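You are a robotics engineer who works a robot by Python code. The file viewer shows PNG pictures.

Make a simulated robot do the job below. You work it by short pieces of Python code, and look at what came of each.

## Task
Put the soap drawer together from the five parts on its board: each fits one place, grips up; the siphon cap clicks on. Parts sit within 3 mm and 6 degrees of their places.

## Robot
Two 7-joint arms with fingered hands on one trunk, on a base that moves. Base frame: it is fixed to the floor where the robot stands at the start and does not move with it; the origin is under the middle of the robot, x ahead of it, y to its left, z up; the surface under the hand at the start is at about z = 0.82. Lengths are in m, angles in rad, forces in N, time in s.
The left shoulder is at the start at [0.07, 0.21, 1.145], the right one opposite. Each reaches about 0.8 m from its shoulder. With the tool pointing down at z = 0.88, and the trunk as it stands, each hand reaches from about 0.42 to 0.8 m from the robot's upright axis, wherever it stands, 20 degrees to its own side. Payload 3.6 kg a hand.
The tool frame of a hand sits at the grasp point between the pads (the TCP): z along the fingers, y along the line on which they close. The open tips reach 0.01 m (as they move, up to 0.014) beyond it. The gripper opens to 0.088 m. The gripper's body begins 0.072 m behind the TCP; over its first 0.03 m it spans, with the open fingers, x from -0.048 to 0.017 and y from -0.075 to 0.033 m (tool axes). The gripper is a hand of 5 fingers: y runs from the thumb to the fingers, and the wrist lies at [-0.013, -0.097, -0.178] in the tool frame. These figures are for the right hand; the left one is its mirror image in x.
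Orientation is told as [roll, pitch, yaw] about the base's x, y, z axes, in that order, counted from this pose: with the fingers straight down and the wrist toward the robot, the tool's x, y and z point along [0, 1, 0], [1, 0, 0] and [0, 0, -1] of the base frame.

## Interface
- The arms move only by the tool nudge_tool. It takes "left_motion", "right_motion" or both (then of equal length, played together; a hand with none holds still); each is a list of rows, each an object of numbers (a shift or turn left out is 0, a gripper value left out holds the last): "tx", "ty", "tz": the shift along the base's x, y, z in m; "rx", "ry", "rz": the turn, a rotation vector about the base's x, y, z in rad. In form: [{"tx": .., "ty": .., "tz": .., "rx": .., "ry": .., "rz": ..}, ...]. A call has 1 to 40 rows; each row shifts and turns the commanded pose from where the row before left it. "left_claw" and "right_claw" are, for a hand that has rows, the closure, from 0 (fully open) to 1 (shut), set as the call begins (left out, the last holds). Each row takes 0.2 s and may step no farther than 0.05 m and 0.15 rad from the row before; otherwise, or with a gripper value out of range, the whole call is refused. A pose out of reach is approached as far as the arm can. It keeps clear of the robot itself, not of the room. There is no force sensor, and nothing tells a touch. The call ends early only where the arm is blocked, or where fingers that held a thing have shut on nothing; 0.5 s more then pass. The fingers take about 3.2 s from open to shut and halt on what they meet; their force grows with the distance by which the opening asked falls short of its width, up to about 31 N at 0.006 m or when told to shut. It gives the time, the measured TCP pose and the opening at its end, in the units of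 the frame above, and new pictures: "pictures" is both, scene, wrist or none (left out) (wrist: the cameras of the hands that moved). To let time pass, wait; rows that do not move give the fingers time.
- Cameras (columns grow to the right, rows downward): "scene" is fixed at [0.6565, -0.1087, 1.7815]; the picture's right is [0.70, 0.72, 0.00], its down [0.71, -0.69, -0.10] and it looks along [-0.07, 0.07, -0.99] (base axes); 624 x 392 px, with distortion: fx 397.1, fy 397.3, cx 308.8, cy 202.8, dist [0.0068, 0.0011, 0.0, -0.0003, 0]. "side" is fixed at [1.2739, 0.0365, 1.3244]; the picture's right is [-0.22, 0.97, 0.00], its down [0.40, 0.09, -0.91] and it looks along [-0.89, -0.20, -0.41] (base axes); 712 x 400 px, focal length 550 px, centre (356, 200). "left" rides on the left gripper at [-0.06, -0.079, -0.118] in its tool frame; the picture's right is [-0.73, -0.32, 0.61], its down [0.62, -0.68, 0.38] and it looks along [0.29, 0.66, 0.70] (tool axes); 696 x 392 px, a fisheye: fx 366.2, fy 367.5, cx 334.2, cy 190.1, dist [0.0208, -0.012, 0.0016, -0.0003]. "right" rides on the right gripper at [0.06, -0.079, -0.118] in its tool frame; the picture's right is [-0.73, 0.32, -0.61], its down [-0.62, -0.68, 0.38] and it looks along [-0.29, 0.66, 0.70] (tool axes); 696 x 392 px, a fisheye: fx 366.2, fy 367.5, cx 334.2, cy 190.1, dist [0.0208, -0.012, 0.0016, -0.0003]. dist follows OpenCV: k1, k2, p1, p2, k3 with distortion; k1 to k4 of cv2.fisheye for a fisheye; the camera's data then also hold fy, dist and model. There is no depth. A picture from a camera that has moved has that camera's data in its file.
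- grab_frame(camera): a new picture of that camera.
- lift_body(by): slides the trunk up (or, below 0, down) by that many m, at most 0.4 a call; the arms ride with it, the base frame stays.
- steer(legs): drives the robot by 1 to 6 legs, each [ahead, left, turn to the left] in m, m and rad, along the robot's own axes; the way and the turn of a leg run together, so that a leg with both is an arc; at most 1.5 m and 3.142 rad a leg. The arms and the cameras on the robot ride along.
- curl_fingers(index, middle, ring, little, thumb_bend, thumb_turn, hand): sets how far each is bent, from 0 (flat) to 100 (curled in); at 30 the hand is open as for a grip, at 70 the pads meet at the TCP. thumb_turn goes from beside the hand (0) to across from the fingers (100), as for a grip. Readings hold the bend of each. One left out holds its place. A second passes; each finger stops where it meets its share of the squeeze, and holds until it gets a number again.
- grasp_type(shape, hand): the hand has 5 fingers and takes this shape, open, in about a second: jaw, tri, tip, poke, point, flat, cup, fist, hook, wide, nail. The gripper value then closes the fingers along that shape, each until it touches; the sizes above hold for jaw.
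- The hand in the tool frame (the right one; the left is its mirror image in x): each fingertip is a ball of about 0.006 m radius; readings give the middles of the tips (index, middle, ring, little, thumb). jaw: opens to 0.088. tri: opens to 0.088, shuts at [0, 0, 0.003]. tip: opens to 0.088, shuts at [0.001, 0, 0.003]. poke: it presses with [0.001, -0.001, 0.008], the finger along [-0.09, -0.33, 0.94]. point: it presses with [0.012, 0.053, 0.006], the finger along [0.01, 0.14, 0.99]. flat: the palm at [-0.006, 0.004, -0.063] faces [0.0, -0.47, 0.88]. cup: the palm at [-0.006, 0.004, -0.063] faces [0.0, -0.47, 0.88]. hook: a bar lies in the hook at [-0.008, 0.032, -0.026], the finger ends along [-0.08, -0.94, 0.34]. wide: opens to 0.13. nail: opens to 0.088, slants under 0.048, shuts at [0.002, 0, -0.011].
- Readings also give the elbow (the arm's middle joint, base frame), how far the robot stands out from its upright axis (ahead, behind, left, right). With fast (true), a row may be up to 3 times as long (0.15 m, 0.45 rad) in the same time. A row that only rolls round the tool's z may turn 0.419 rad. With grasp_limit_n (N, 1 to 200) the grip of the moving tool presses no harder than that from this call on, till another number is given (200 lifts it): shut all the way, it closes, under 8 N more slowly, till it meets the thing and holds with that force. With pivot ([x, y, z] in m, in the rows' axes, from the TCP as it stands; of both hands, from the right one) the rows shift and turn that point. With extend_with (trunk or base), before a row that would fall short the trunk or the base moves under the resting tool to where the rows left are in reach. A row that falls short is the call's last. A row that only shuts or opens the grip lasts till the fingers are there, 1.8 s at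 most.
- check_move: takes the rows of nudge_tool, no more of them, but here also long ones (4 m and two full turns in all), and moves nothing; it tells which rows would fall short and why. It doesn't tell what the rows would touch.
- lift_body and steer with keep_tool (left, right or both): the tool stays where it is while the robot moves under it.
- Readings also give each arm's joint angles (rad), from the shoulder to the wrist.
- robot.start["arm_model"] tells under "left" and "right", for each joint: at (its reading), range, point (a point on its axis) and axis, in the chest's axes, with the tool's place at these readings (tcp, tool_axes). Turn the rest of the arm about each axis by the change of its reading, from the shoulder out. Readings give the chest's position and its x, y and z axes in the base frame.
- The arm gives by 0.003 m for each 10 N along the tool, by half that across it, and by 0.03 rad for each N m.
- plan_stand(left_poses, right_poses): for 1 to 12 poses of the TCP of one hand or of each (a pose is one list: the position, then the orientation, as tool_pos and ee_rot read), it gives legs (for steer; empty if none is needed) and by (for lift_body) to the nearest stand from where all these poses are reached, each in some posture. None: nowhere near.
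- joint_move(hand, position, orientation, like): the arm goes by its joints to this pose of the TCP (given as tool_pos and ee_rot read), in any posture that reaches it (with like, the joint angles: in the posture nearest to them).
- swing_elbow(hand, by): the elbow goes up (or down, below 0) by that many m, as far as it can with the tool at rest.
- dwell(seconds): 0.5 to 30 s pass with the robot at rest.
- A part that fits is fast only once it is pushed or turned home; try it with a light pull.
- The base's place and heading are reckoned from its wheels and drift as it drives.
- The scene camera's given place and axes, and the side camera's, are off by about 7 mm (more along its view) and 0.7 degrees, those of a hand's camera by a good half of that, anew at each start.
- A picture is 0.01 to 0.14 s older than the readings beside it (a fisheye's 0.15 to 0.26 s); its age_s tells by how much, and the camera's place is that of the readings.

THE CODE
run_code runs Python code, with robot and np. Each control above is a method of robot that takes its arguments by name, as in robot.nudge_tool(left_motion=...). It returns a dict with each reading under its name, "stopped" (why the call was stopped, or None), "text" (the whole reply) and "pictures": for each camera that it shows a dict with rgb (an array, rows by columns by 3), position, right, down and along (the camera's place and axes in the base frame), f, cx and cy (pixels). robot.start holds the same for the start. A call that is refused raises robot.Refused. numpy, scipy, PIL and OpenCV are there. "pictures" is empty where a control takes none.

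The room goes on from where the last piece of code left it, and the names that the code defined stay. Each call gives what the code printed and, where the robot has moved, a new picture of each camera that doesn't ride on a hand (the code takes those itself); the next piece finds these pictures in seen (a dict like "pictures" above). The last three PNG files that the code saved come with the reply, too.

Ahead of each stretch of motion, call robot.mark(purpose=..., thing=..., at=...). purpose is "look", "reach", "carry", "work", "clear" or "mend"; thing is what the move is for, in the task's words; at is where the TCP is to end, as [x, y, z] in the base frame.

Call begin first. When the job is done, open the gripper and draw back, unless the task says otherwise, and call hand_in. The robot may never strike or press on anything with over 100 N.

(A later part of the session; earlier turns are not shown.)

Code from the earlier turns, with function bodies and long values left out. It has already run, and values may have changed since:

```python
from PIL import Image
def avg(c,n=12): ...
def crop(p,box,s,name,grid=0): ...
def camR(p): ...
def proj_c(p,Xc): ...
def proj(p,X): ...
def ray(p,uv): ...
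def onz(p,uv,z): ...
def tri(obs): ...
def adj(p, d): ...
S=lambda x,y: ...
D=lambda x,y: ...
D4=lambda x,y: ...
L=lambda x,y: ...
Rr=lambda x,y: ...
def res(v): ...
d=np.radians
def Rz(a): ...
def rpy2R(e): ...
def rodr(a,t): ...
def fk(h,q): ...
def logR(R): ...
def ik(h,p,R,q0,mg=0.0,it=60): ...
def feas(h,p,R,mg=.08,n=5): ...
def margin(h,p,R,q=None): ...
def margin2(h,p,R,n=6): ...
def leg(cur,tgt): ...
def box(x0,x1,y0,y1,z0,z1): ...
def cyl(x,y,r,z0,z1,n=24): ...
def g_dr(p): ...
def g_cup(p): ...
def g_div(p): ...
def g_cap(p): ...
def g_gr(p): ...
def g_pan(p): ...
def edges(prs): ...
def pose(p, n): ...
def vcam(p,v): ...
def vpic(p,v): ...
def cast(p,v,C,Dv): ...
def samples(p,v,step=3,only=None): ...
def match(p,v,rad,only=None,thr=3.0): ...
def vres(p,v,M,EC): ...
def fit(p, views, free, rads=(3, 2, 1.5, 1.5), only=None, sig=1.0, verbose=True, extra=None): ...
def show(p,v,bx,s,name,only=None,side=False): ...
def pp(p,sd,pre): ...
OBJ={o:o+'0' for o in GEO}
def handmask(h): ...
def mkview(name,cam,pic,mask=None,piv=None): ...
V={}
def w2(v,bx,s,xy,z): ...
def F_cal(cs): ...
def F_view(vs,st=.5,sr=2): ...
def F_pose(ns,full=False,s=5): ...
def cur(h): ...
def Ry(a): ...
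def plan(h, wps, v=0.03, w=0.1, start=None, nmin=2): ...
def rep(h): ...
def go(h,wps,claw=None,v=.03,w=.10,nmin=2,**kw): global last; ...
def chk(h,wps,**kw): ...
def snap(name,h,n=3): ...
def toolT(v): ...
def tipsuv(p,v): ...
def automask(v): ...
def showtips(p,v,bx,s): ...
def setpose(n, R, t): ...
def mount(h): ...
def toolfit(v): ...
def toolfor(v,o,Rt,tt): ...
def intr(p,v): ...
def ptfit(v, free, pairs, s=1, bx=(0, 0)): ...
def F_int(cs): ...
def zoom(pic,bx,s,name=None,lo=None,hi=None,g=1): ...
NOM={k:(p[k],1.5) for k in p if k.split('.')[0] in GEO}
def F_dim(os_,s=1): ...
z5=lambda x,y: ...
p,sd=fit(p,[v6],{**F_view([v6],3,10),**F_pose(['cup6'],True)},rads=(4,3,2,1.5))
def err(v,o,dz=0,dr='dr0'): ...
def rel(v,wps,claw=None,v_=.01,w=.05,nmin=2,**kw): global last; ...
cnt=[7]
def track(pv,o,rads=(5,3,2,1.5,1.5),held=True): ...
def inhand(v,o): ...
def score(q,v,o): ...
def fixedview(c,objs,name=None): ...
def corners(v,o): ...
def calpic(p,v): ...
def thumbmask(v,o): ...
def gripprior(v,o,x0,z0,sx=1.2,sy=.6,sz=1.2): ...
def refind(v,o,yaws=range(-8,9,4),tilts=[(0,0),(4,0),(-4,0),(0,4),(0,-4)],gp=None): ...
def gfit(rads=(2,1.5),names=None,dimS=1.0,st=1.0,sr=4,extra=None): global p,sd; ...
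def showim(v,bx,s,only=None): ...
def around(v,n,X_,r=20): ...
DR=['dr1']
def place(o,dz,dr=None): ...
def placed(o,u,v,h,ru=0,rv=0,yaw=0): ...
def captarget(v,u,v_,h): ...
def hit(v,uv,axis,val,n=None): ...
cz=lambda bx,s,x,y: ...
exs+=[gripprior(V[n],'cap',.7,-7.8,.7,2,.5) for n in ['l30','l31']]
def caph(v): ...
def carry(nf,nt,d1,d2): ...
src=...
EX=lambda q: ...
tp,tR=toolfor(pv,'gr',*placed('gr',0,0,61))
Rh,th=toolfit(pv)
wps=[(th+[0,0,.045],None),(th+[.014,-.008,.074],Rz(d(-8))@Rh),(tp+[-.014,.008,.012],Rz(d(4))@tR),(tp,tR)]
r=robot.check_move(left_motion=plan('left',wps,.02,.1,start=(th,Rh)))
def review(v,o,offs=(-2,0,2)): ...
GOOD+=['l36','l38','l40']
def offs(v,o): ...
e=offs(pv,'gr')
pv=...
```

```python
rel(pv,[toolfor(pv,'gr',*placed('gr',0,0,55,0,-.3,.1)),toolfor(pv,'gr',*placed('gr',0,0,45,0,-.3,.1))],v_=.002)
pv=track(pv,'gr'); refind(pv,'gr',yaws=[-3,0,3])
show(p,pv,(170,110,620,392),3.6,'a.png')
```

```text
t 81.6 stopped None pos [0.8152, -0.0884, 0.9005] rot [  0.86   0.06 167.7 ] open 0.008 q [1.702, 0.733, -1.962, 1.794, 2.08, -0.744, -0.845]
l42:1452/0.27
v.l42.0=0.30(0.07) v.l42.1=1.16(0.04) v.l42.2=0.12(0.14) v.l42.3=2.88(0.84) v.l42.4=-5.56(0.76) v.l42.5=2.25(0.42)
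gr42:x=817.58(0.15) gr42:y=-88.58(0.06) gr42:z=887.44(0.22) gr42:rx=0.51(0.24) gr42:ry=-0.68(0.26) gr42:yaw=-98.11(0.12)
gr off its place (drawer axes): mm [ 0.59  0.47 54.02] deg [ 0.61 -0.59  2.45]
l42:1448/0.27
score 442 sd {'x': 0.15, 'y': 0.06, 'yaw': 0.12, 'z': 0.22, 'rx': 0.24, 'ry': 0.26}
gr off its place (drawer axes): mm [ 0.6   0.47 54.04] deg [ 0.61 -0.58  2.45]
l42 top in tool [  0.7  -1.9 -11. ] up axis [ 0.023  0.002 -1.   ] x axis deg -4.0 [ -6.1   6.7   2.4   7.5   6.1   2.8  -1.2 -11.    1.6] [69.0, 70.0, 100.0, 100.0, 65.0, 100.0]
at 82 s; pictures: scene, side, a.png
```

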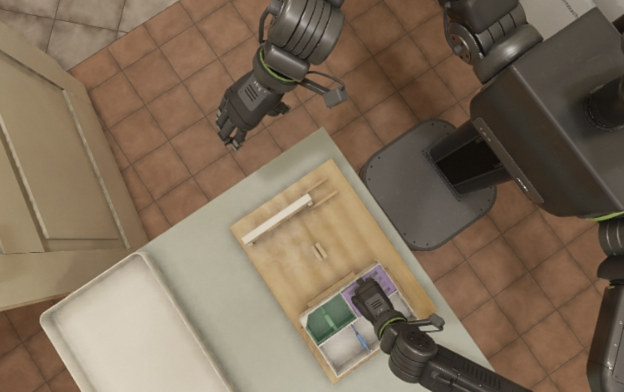

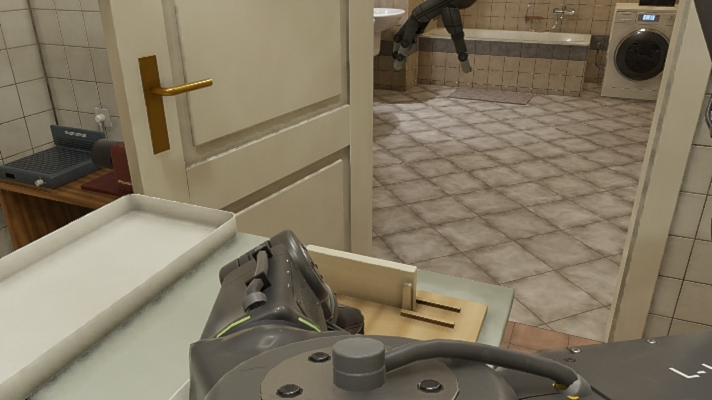

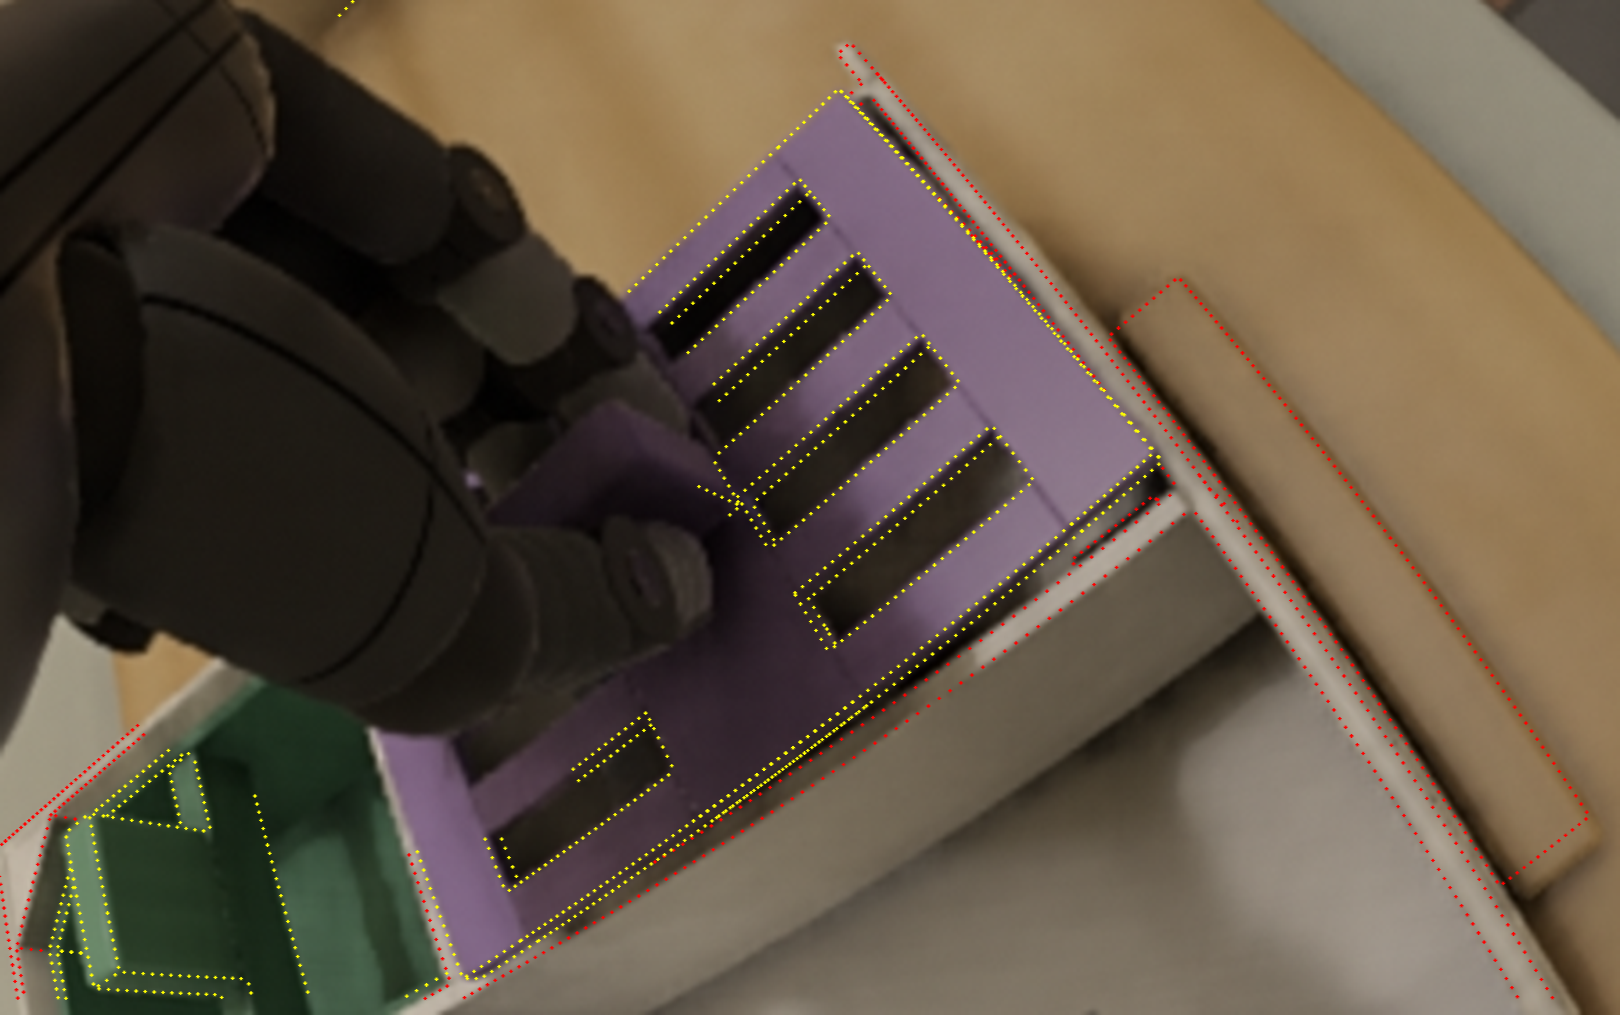

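```python
Rd,_=pose(p,'dr2'); sh=Rd@[-.0004,-.0004,0]
last=robot.nudge_tool(left_motion=[{'tz':.005},{'tz':.0045},{'tx':sh[0]/2,'ty':sh[1]/2,'rz':d(-1.2)},{'tx':sh[0]/2,'ty':sh[1]/2,'rz':d(-1.2)},{'tz':-.0012},{'tz':-.0015}]); rep('left')
pv=track(pv,'gr'); refind(pv,'gr',yaws=[-3,0,3])
show(p,pv,(170,110,620,392),3.6,'a.png')
```

```text
t 83.4 stopped None pos [0.815, -0.0895, 0.8988] rot [  0.92   0.   165.3 ] open 0.0085 q [1.682, 0.733, -1.936, 1.78, 2.094, -0.777, -0.899]
l43:1294/0.28
v.l43.0=-0.08(0.07) v.l43.1=1.36(0.04) v.l43.2=0.35(0.15) v.l43.3=-1.84(0.80) v.l43.4=-3.09(0.80) v.l43.5=4.29(0.39)
gr43:x=816.94(0.31) gr43:y=-90.17(0.07) gr43:z=884.66(0.56) gr43:rx=0.38(0.38) gr43:ry=1.13(0.39) gr43:yaw=-101.01(0.13)
gr off its place (drawer axes): mm [ 0.25 -1.21 51.24] deg [ 0.17  1.18 -0.45]
l43:1454/0.27
score 404 sd {'x': 0.16, 'y': 0.06, 'yaw': 0.14, 'z': 0.23, 'rx': 0.27, 'ry': 0.28}
gr off its place (drawer axes): mm [ 0.43 -1.4  51.24] deg [-3.44 -2.29 -0.5 ]
l43 top in tool [ -0.1  -1.1 -10.2] up axis [-0.04   0.04  -0.998] x axis deg -3.5 [ -6.1   6.7   2.4   8.    7.2   2.9  -1.2 -11.    1.6] [69.0, 70.0, 100.0, 100.0, 64.0, 100.0]
at 83 s; pictures: scene, side, a.png
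```

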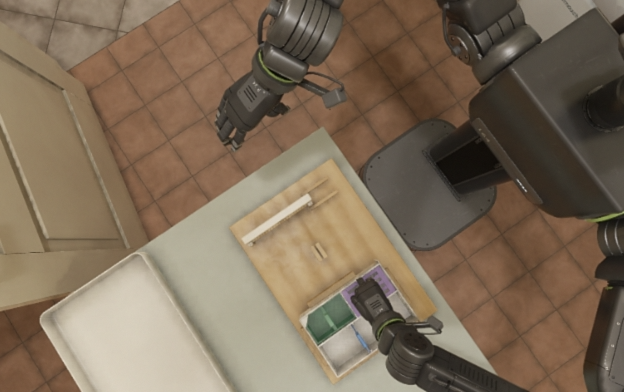

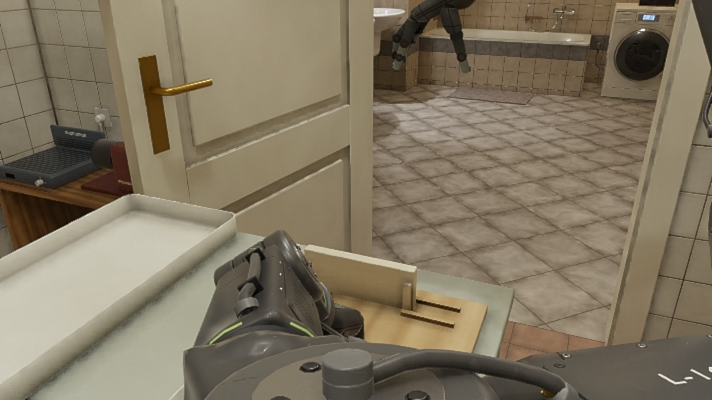

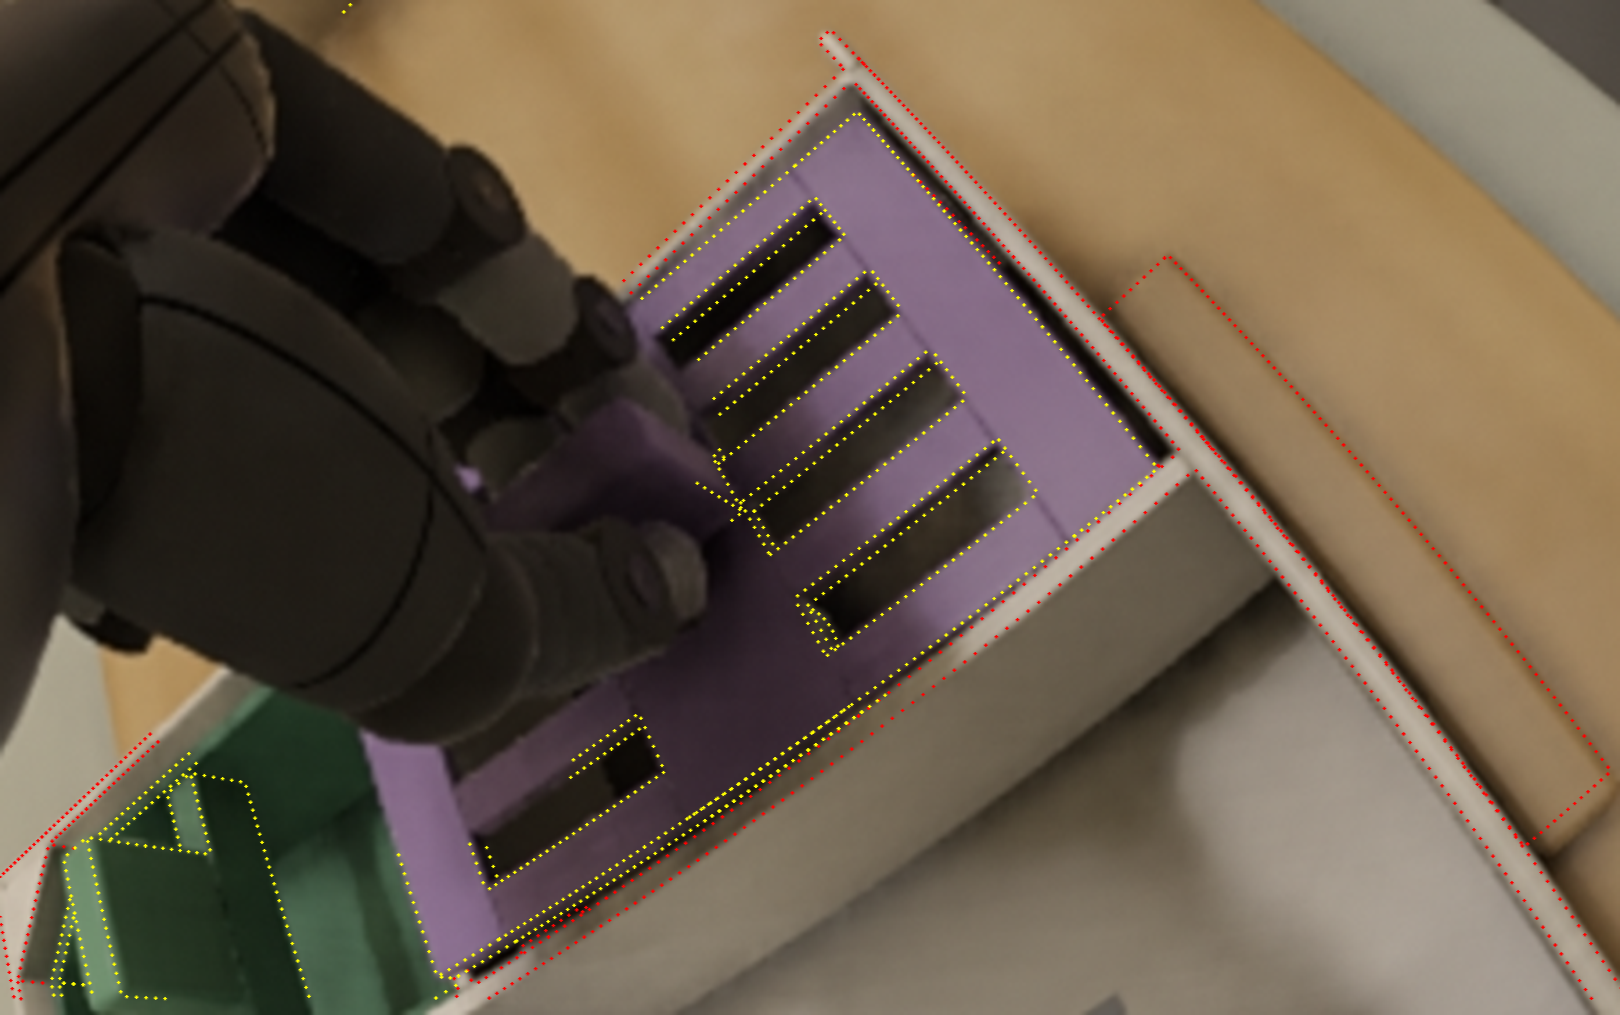

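```python
sh=Rd@[0,.002,0]
last=robot.nudge_tool(left_motion=[{'tx':sh[0]/2,'ty':sh[1]/2},{'tx':sh[0]/2,'ty':sh[1]/2},{'tz':-.001},{'tz':-.002}]); rep('left')
pv=track(pv,'gr'); refind(pv,'gr',yaws=[-3,0,3]); e=offs(pv,'gr')
if e[2]+abs(e[3])*.9<52.5:
    rel(pv,[toolfor(pv,'gr',*placed('gr',0,0,45,e[3]/2,e[4]/2,0))],v_=.002)
    pv=track(pv,'gr'); refind(pv,'gr',yaws=[-3,0,3])
show(p,pv,(170,110,620,392),3.6,'a.png')
```

```text
t 84.7 stopped None pos [0.8153, -0.0879, 0.8948] rot [  0.92   0.   165.3 ] open 0.0088 q [1.676, 0.737, -1.937, 1.785, 2.087, -0.771, -0.897]
l44:1246/0.30
v.l44.0=-0.13(0.08) v.l44.1=-0.07(0.03) v.l44.2=0.46(0.11) v.l44.3=-4.51(0.75) v.l44.4=-2.50(0.71) v.l44.5=2.57(0.38)
gr44:x=818.45(0.24) gr44:y=-88.77(0.09) gr44:z=883.78(0.29) gr44:rx=-1.86(0.35) gr44:ry=0.28(0.38) gr44:yaw=-99.88(0.20)
gr off its place (drawer axes): mm [ 1.48  0.45 50.36] deg [-1.88 -0.06  0.68]
l44:1240/0.27
score 282 sd {'x': 0.21, 'y': 0.1, 'yaw': 0.2, 'z': 0.26, 'rx': 0.31, 'ry': 0.33}
gr off its place (drawer axes): mm [ 0.87  1.18 49.04] deg [ 0.47  0.03 -0.43]
l44 top in tool [  0.3  -2.4 -11. ] up axis [ 0.027 -0.004 -1.   ] x axis deg -3.6 [ -6.8   6.5   2.2   7.1   5.6   2.1  -1.2 -11.8   1.2] [70.0, 70.0, 100.0, 100.0, 64.0, 100.0]
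t 85.6 stopped None pos [0.8156, -0.0879, 0.8928] rot [  1.15   0.57 165.7 ] open 0.0077 q [1.703, 0.724, -1.976, 1.789, 2.096, -0.744, -0.89]
l45:1375/0.30
v.l45.0=0.64(0.07) v.l45.1=0.52(0.03) v.l45.2=-1.65(0.12) v.l45.3=-1.18(0.80) v.l45.4=-2.78(0.68) v.l45.5=2.74(0.39)
gr45:x=817.14(0.17) gr45:y=-89.38(0.05) gr45:z=878.28(0.22) gr45:rx=-0.26(0.23) gr45:ry=-0.04(0.29) gr45:yaw=-100.76(0.12)
gr off its place (drawer axes): mm [ 0.31 -0.4  44.87] deg [-0.25 -0.09 -0.2 ]
l45:1378/0.30
score 346 sd {'x': 0.17, 'y': 0.05, 'yaw': 0.12, 'z': 0.22, 'rx': 0.23, 'ry': 0.29}
gr off its place (drawer axes): mm [ 0.29 -0.41 44.83] deg [-0.24 -0.09 -0.19]
l45 top in tool [  0.5  -2.  -10.2] up axis [ 0.016 -0.008 -1.   ] x axis deg -3.4 [ -7.5   6.9   3.6   7.1   5.6   2.1  -1.3 -10.6   1.5] [69.0, 70.0, 100.0, 100.0, 65.0, 100.0]
at 86 s; pictures: scene, side, a.png
```

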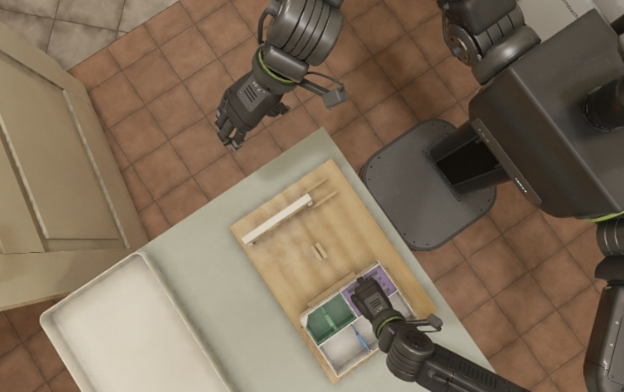

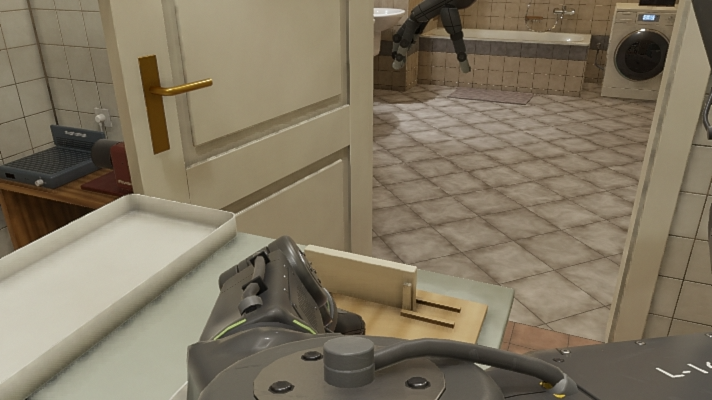

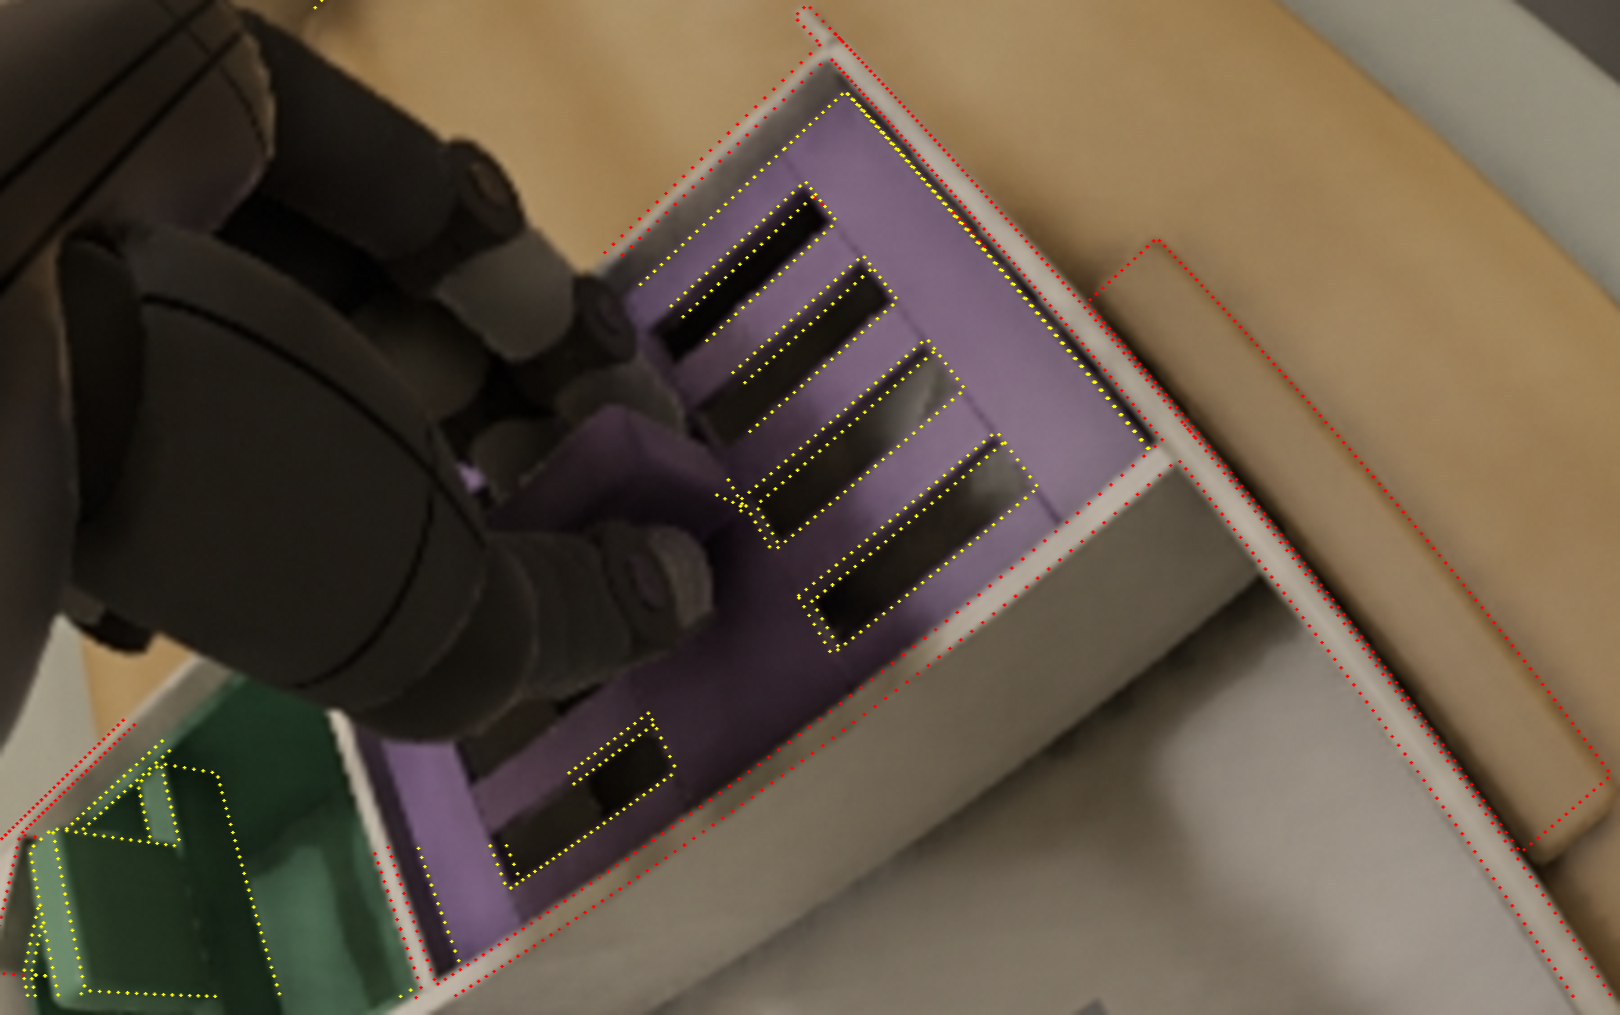

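```python
ims=[]
for n,x in [('l19',81),('l19',-81),('l20',81),('l27',81),('l28',81),('l37',81),('l27',-81),('l6',-81)]:
    ims.append(zoom(V[n]['pic'],around(V[n],'pan',[x,-4,25],42),5,g=.8))
Image.fromarray(np.vstack([np.hstack(ims[:4]),np.hstack(ims[4:])])).save('a.png')
ims=[]
for n,x,r_ in [('l30',-3,42),('l32',-3,42),('l36',-3,42),('right0',-3,21),('left0',-3,21),('left1',-3,21),('left1',153,21),('side0',-3,21)]:
    ims.append(zoom(V[n]['pic'],around(V[n],'dr',[x,218,28],r_),210/r_,g=1.1))
Image.fromarray(np.vstack([np.hstack(ims[:4]),np.hstack(ims[4:])])).save('b.png')
```

```text
at 86 s; pictures: a.png, b.png
```

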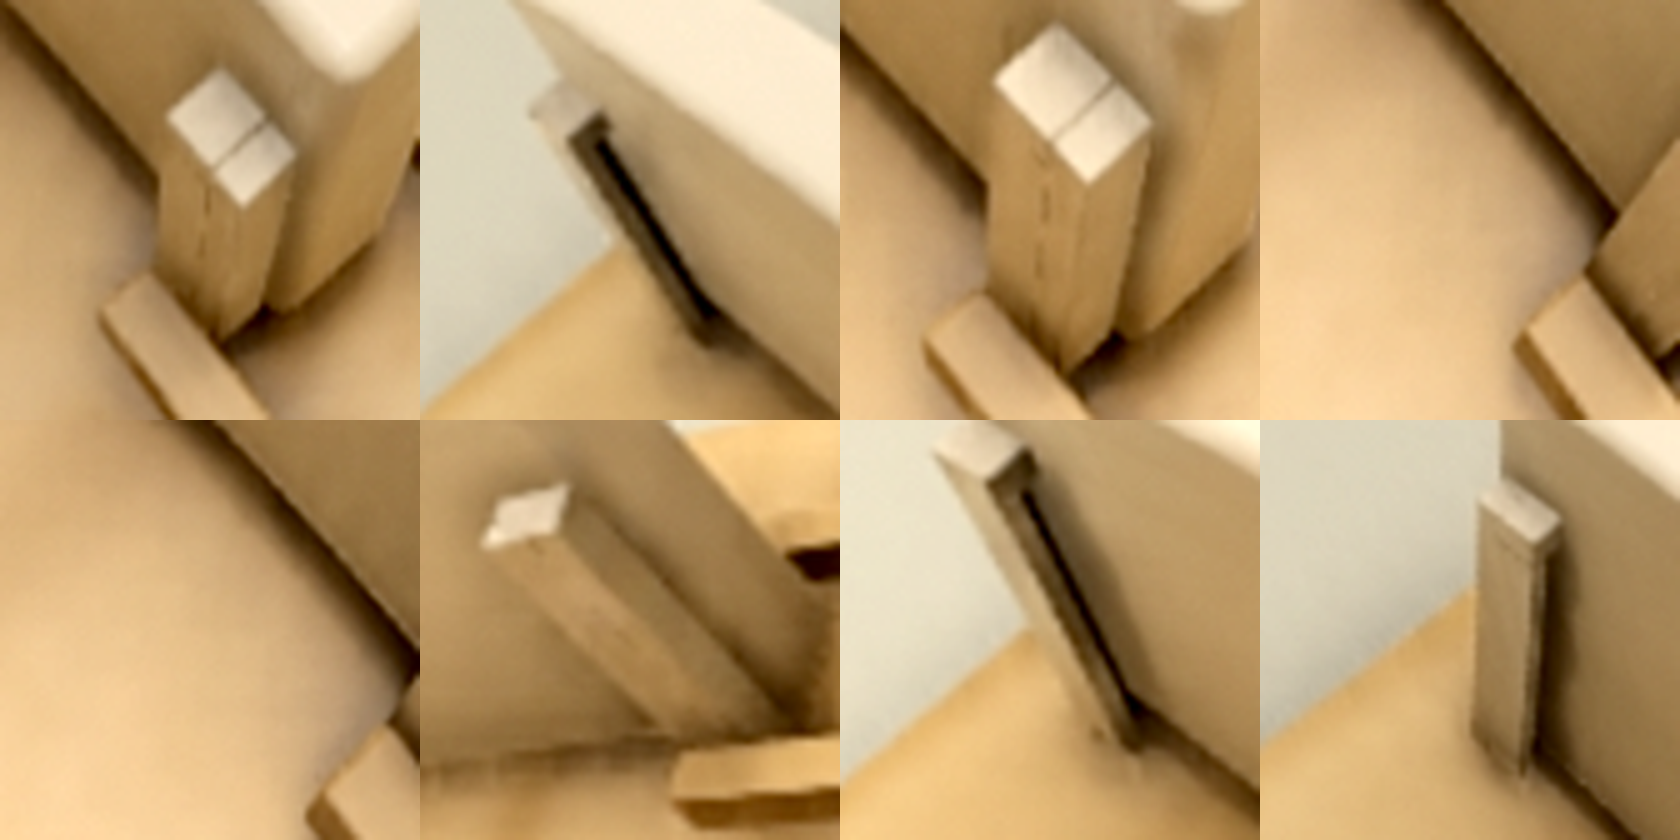

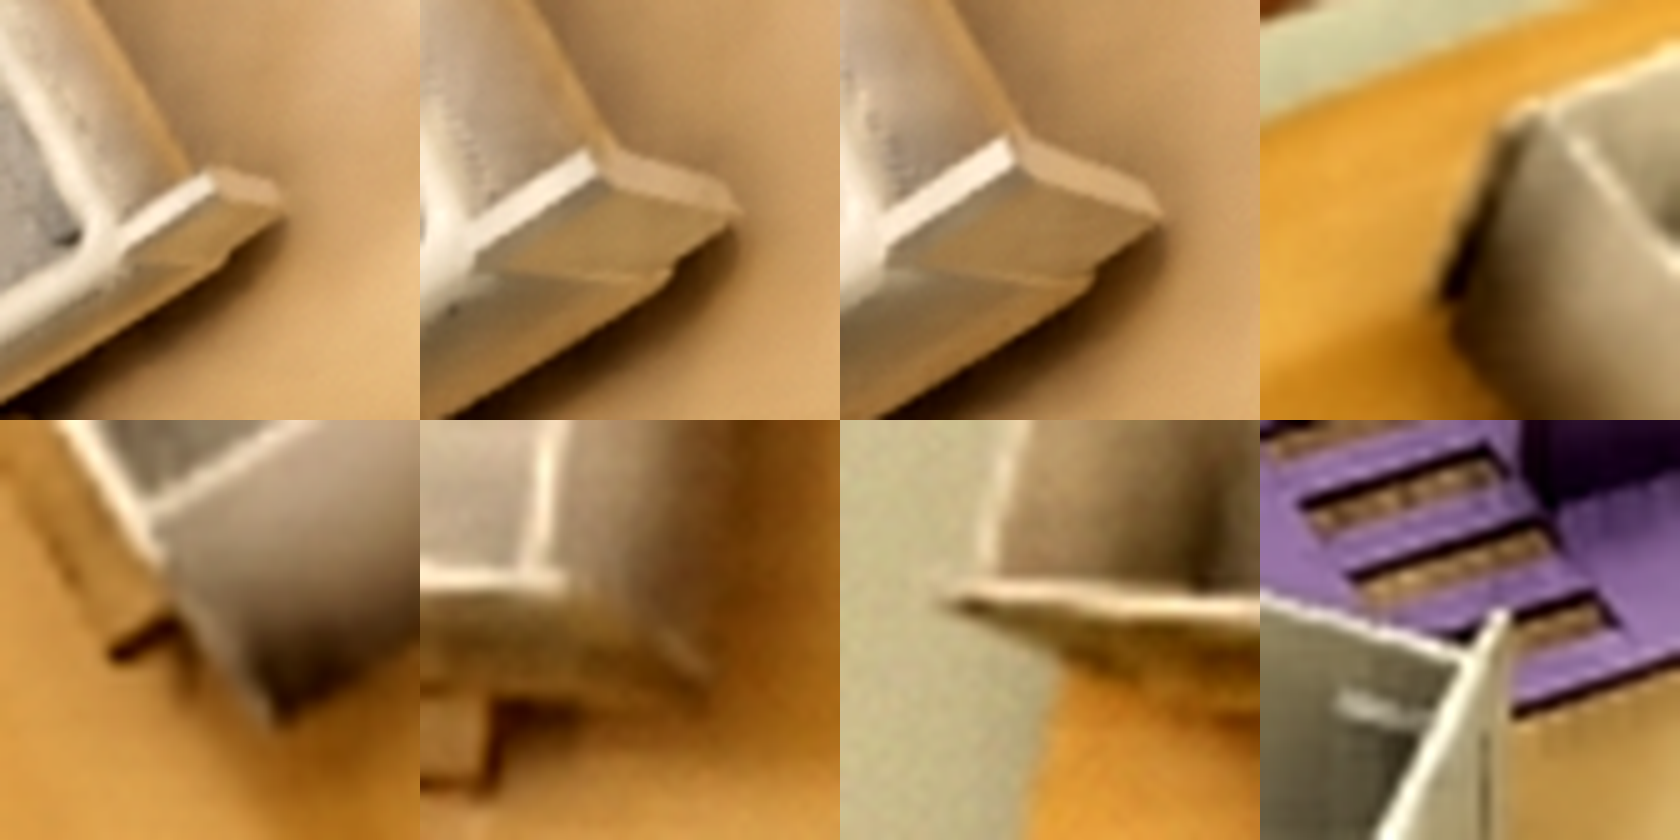

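```python
src=src.replace("box(-ho,-hl,-hd,-hg,0,hh)]","box(-ho,-hl,-hd,-hg,0,hh),box(hl,ho,-hd,0,hh-3,hh),box(-ho,-hl,-hd,0,hh-3,hh)]")
src=src.replace("box(-f,0,L-ft,L,0,H),box(W,W+f,L-ft,L,0,H)","box(-f,0,L-ft,L,7,H),box(W,W+f,L-ft,L,7,H)"); exec(src)
Rd,td=pose(p,'dr2'); Rm,tm=mount('left')
for loc,yw in [((175,105,125),-180),((185,115,125),-170)]:
    LP=(Rd@np.array(loc,float)+td)/1000; LR=Ry(yw); c=dict(pv['pic']); c['position']=LP+LR@tm; c['right'],c['down'],c['along']=(LR@Rm).T
    print(LP,[proj(c,(Rd@np.array(x,float)+td)/1000).round() for x in [(156,219,53),(156,219,110),(-7,219,53),(-7,219,110)]])
    chk('left',[(cur('left')[0]+[0,0,.035],None),(LP,LR)])
Rp,tpn=pose(p,'pan0'); PT=(Rp@[0,p['pan.T']/2,p['pan.H']]+tpn)/1000; PR=Ry(p['pan0:yaw']-90)
PE=(Rd@[p['dr.W']/2,p['dr.L']+1+p['pan.T']/2,74.5-8]+td)/1000; print(PT,PE)
chk('right',[(PT+[-.02,.02,.1],Ry(-28)),(PT+[0,0,-.008],PR),(PT+[0,0,.08],PR),(PE+[0,0,.075],Ry(-100.5)),(PE,None)],v=.06,w=.2)
print(last['right_tool_pos'],last['right_joint angles'],last['chest position'])
```

```text
[ 0.9425 -0.1723  0.9584] [array([580., 164.]), array([571., 102.]), array([460.,  14.]), array([427., -39.])]
every row is in reach
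left fingertips at the last pose, as now bent (base frame): [[0.934, -0.165, 0.954], [0.935, -0.179, 0.955], [0.946, -0.193, 1.012], [0.947, -0.203, 1.017], [0.952, -0.171, 0.954]]
[ 0.9542 -0.1643  0.9584] [array([578., 182.]), array([569., 124.]), array([487.,   6.]), array([458., -51.])]
every row is in reach
left fingertips at the last pose, as now bent (base frame): [[0.945, -0.159, 0.953], [0.948, -0.172, 0.955], [0.961, -0.184, 1.011], [0.964, -0.194, 1.017], [0.963, -0.161, 0.954]]
[ 0.5598 -0.1207  0.8998] [ 0.8668 -0.0318  0.8999]
right hand would fall short: row 14, 15, 16, 17, 18, 19 (row 14: joint 1, 2 at its end (1 is at the shoulder); short by 0.049 m and 0.227 rad; another posture of the arm reaches the last pose; with extend_with the robot looks for a place from which the rows are in reach)
right fingertips at the last pose, as now bent (base frame): [[0.865, -0.08, 0.898], [0.851, -0.078, 0.897], [0.837, -0.075, 0.9], [0.825, -0.071, 0.916], [0.878, 0.019, 0.899]]
[0.4623, -0.0345, 1.1744] [-0.18, 2.224, 0.534, 1.958, 1.855, -1.061, 0.738] [0.8241, 0.3834, 1.145]
at 86 s; pictures: scene, side
```

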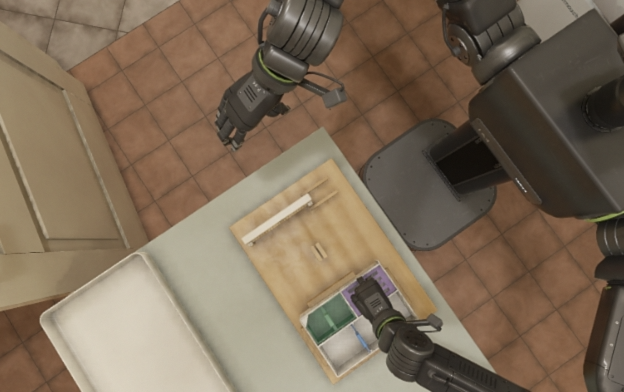

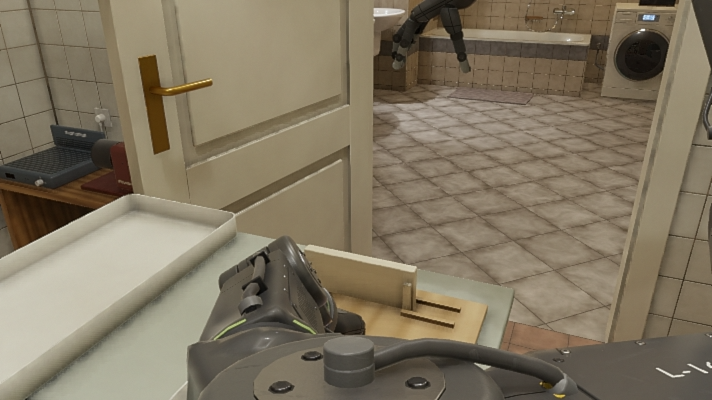

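```python
def tochest(P_,R):
    A=np.array(last['chest axes']); return A@(np.array(P_)-last['chest position']),A@R
print(fk('right',np.array(last['right_joint angles']))[0],tochest(*cur('right'))[0])
def best(P_,R,q0):
    q=np.array(q0,float); out=(-1,None)
    for mg in [.02,.06,.1,.15,.2,.25,.3,.4,.5]:
        q,e=ik('right',*tochest(P_,R),q,mg,80)
        if e>1e-3: break
        out=(mg,q)
    return out
q=[1.6,.5,-1.6,1.0,2.0,-1.2,-1.1]
for P_,R in [(PT+[0,0,.03],PR),(PT+[0,0,-.008],PR),(PT+[0,0,.08],PR),((PT+PE)/2+[0,0,.08],Ry(-55)),(PE+[0,0,.06],Ry(-100.5)),(PE,Ry(-100.5))]:
    mg,q2=best(P_,R,q); 
    if q2 is not None: q=q2; print(mg,q,'elbow',fk('right',q)[2][3])
    else: print('none')
```

```text
[ 0.4732 -0.2789  0.0331] [ 0.4758 -0.2811  0.0306]
0.4 [ 1.7357  0.7695 -1.9557  1.4136  2.3544 -1.0137 -1.2119] elbow [ 0.3047 -0.4035  0.0296]
0.4 [ 1.6604  0.7547 -1.9646  1.3881  2.3478 -0.9596 -1.2613] elbow [ 0.309  -0.4     0.0117]
0.3 [ 1.8294  0.7767 -1.9396  1.4223  2.374  -1.0925 -1.157 ] elbow [ 0.2995 -0.4051  0.0518]
0.4 [ 2.1165  0.5621 -2.1649  2.0451  1.3698 -0.609   0.8295] elbow [ 0.3081 -0.3524  0.1286]
0.25 [ 2.168  -0.1514 -2.0314  1.9112  1.3621 -1.1637  2.1199] elbow [ 0.3214 -0.1373  0.1586]
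0.2 [ 2.0126 -0.2014 -2.1114  1.8854  1.2019 -1.1769  2.2193] elbow [ 0.3403 -0.1235  0.1139]
at 86 s; pictures: none, as the robot has not moved
```

```python
setpose('grF',*pose(p,pv['objs']['gr'])); OBJ['gr']='grF'
LP=(Rd@np.array([175,115,125.])+td)/1000
robot.mark(purpose='clear',thing='purple grid',at=[float(x) for x in LP])
last=robot.nudge_tool(left_motion=[{'tz':.0003},{},{}],left_claw=.65); rep('left')
go('left',[(cur('left')[0]+[0,0,.035],None),(LP,Ry(-183))],v=.022)
robot.mark(purpose='reach',thing='front panel',at=[float(PT[0]),float(PT[1]),float(PT[2]-.008)])
last=robot.grasp_type(shape='tri',hand='right')
try:
    last=robot.joint_move(hand='right',position=[float(x) for x in PT+[0,0,.085]],orientation=[0,0,float(d(p['pan0:yaw']-90))],like=[1.83,.78,-1.94,1.42,2.37,-1.09,-1.16]); rep('right')
except robot.Refused as ex_: print(ex_)
vl=snap('l46','left'); automask(vl); vr=snap('r46','right'); automask(vr); cnt[0]=47
show(p,vl,(0,0,696,392),2.2,'a.png'); show(p,vr,(0,0,696,392),2.2,'b.png')
```

```text
t 87.9 stopped None pos [0.8155, -0.088, 0.8928] rot [  1.03   0.57 165.7 ] open 0.029 q [1.703, 0.724, -1.976, 1.789, 2.098, -0.745, -0.89]
t 90.4 stopped None pos [0.9457, -0.1619, 0.9555] rot [  0.23  -0.4  177.16] open 0.031 q [1.787, 0.991, -1.901, 1.607, 2.244, -1.026, -1.054]
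t 95.3 stopped None pos [0.5599, -0.121, 0.9836] rot [  0.     0.   -10.89] open 0.0866 q [1.854, 0.78, -1.953, 1.436, 2.382, -1.091, -1.15]
at 95 s; pictures: scene, side, a.png, b.png
```

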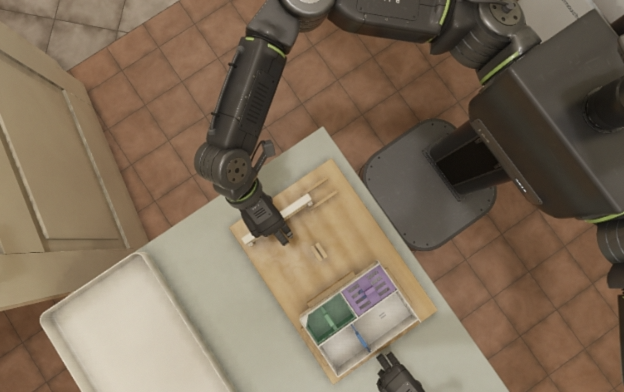

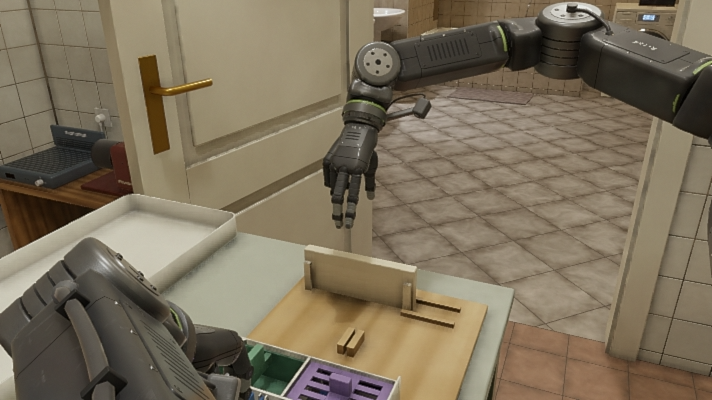

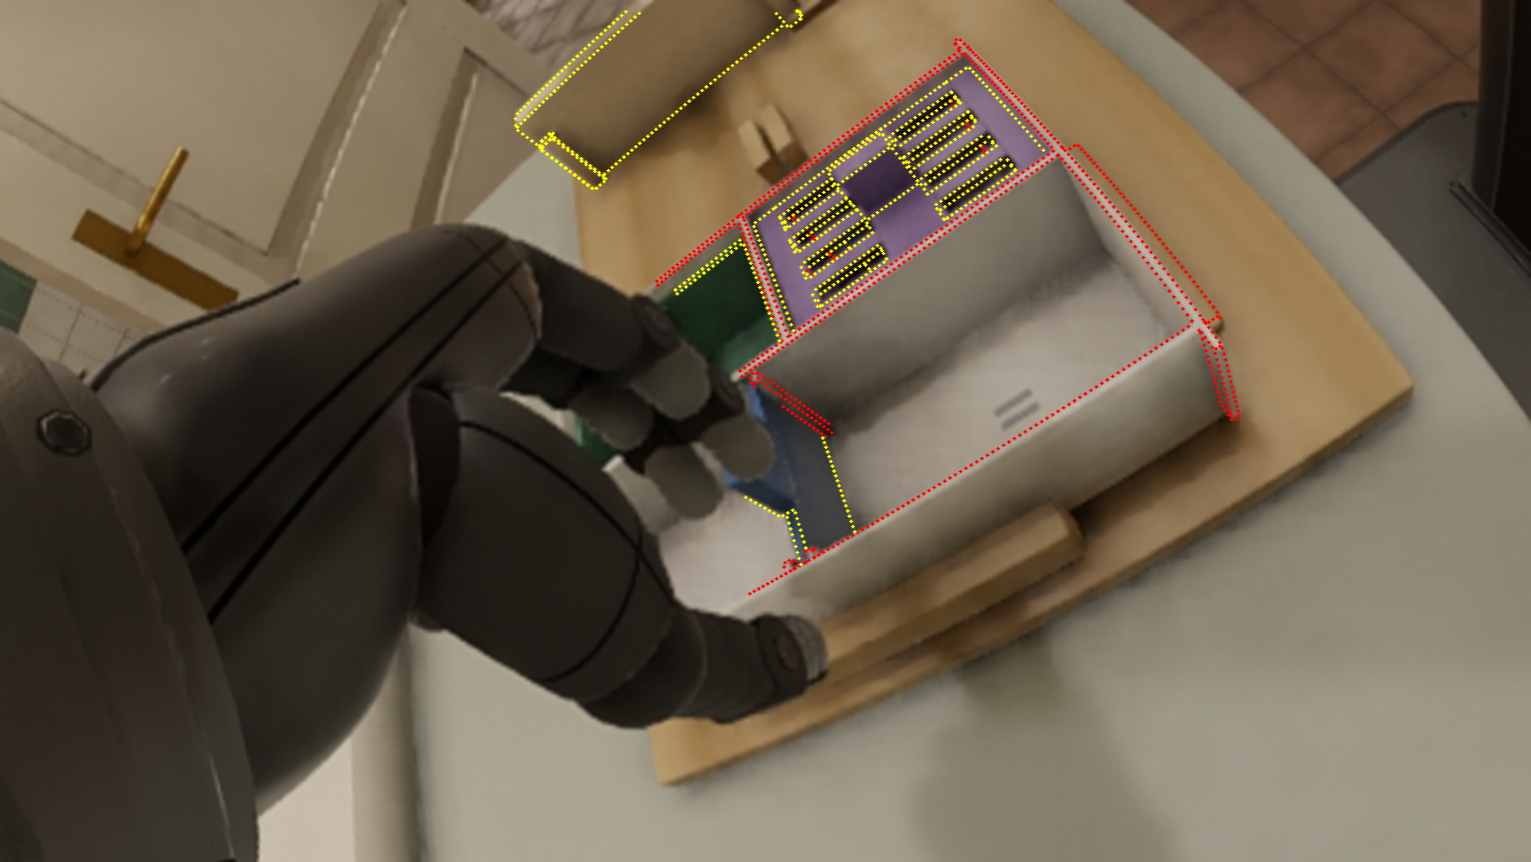

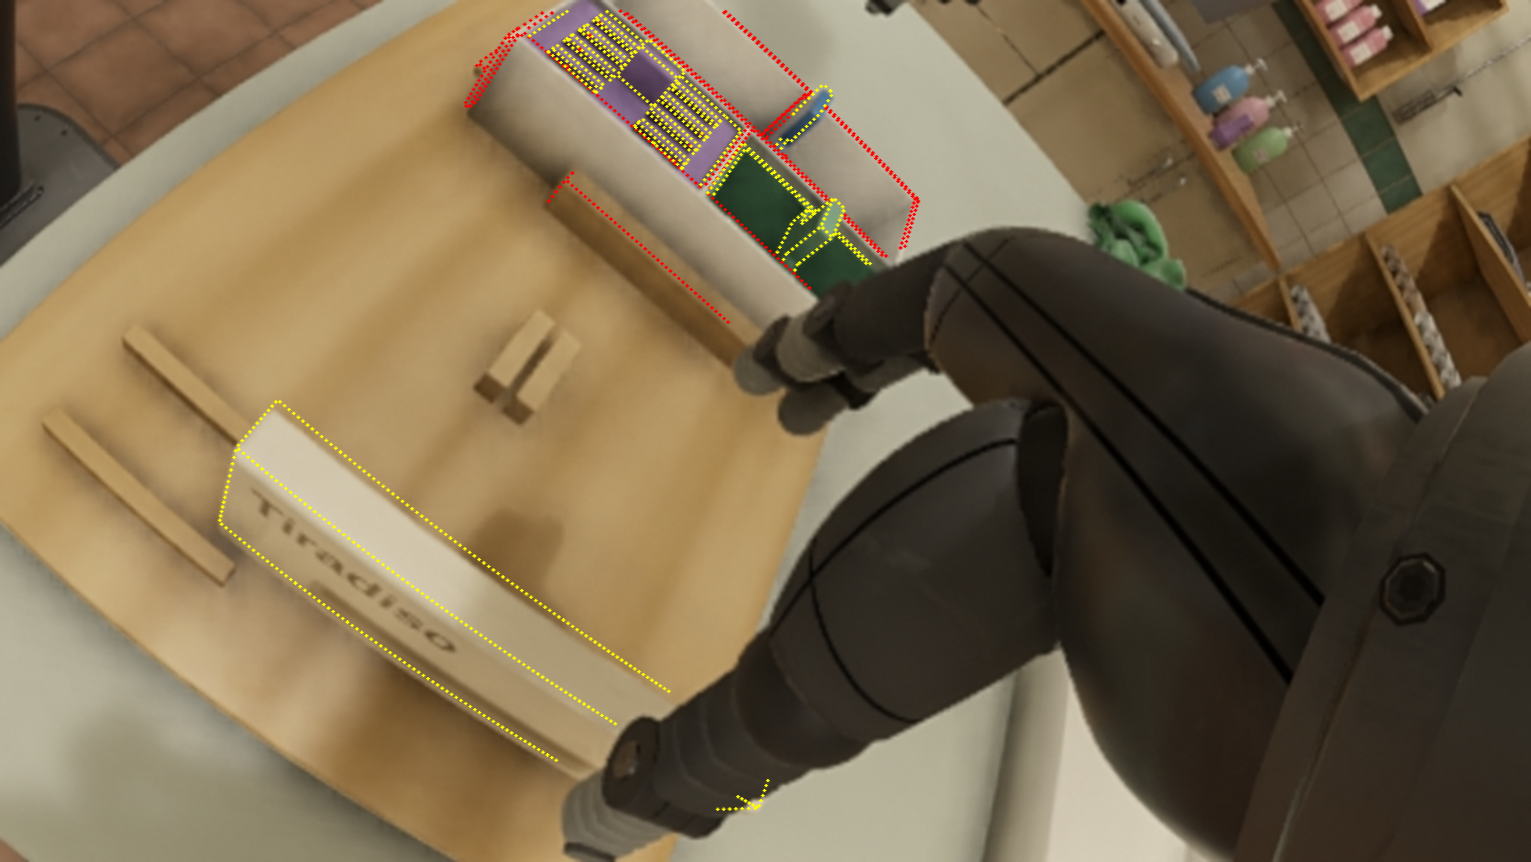

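```python
vr['mask'][340:,270:]=True
q,s_=fit(p,[vl,vr],F_view([vl,vr],1.2,4),rads=(6,4,2,1.5)); p.update(q)
dz=p['pan0:z']-(p['gr0:z']-.5); p['pan0:z']-=dz; p['pan.H']+=dz; p['pan.hh']+=dz; NOM['pan.H']=(p['pan.H'],1); NOM['pan.hh']=(p['pan.hh'],1); NOM['pan.hi']=(83,.3)
EX=lambda q:np.concatenate([e(q) for e in exs]+[[(q['div0:z']-q['zb'])/2.,q['div0:ry']/.2,(q['pan0:z']-q['gr0:z']+.5)/.05]+[q[a+b]/.05 for a in ['cap0','gr0','pan0'] for b in [':rx',':ry']]])
for v in (vl,vr): v['objs'].pop('cap')
OBJ.pop('cap')
GOOD+=['l46','r46']; gfit((3,2,1.5),names=GOOD,extra=EX); pp(p,sd,['zb','cal.r','pan','dr2','v.r46','v.l46'])
for o in ['cup','div','gr']: err(vl,o,dr='dr2')
Rd,td=pose(p,'dr2'); Rp,tpn=pose(p,'pan0'); PT=(Rp@[0,p['pan.T']/2,p['pan.H']]+tpn)/1000; PR=Ry(p['pan0:yaw']-90)
chk('right',[(PT+[0,0,-.008],PR),(PT+[0,0,.09],PR),(PE+[-.02,0,.085],Ry(-97)),(PE+[0,0,.05],Ry(-100.5)),(PE,None)],v=.03,w=.12)
show(p,vr,(0,0,450,392),3,'a.png'); Image.fromarray(showtips(p,vr,(240,130,420,392),4)).save('b.png')
```

```text
l46:1200/0.34 r46:961/0.33
scene0:781/0.24 side0:1205/0.13 left0:1460/0.26 right0:1301/0.26 left1:1518/0.28 right1:1107/0.25 left2:1241/0.23 right2:799/0.23 l3:1803/0.21 l4:1700/0.23 l5:1665/0.18 l6:998/0.20 l8:874/0.19 l12:958/0.16 l16:905/0.19 l18:750/0.23 l19:1183/0.22 l20:1043/0.25 l21:1066/0.28 l22:1558/0.22 sc22:648/0.23 l24:1601/0.22 l26:1654/0.22 l27:593/0.27 l28:328/0.15 l29:308/0.15 sd29:815/0.11 l30:1268/0.27 l31:1257/0.25 l37:1186/0.23 l36:1257/0.23 l38:1038/0.24 l40:1395/0.26 l46:1221/0.19 r46:962/0.25
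zb=833.08(0.55)
cal.right.0=2.16(0.96) cal.right.1=0.39(0.80) cal.right.2=5.03(1.08) cal.right.3=-3.57(3.15) cal.right.4=2.24(3.13) cal.right.5=2.55(2.21) cal.right.f=-0.00(2.43) cal.right.a=-0.69(1.18) cal.right.cx=-0.43(1.21) cal.right.cy=-0.53(1.16) cal.right.k=-0.77(1.46)
pan.a=89.15(0.12) pan.T=17.19(0.05) pan.H=68.33(0.12) pan.ho=86.93(0.12) pan.hi=83.48(0.22) pan.hl=76.39(0.11) pan.hd=7.52(0.05) pan.hg=4.69(0.08) pan.hh=49.47(0.12) pan0:x=568.07(0.33) pan0:y=-122.43(0.39) pan0:yaw=79.17(0.09) pan0:z=830.97(0.53) pan0:rx=0.04(0.04) pan0:ry=0.12(0.04)
dr2:x=751.25(0.32) dr2:y=-243.38(0.30) dr2:yaw=-10.55(0.09)
v.r46.0=0.80(0.73) v.r46.1=-0.16(0.74) v.r46.2=0.98(0.69) v.r46.3=1.38(2.43) v.r46.4=2.10(2.22) v.r46.5=-0.59(2.23)
v.l46.0=-0.14(0.42) v.l46.1=-0.14(0.46) v.l46.2=0.41(0.34) v.l46.3=0.82(1.68) v.l46.4=-1.77(1.25) v.l46.5=3.19(1.17)
cup off its place (drawer axes): mm [-0.96 -0.32  4.01] deg [-0.54  0.03  0.73]
div off its place (drawer axes): mm [ 0.78 -0.57  4.93] deg [ 0.05 -1.27  0.44]
gr off its place (drawer axes): mm [-0.52  0.73 45.09] deg [-0.07 -0.25  0.05]
every row is in reach
right fingertips at the last pose, as now bent (base frame): [[0.865, -0.081, 0.899], [0.851, -0.08, 0.898], [0.847, -0.022, 0.947], [0.838, -0.019, 0.953], [0.876, 0.017, 0.9]]
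at 95 s; pictures: scene, side, a.png, b.png
```

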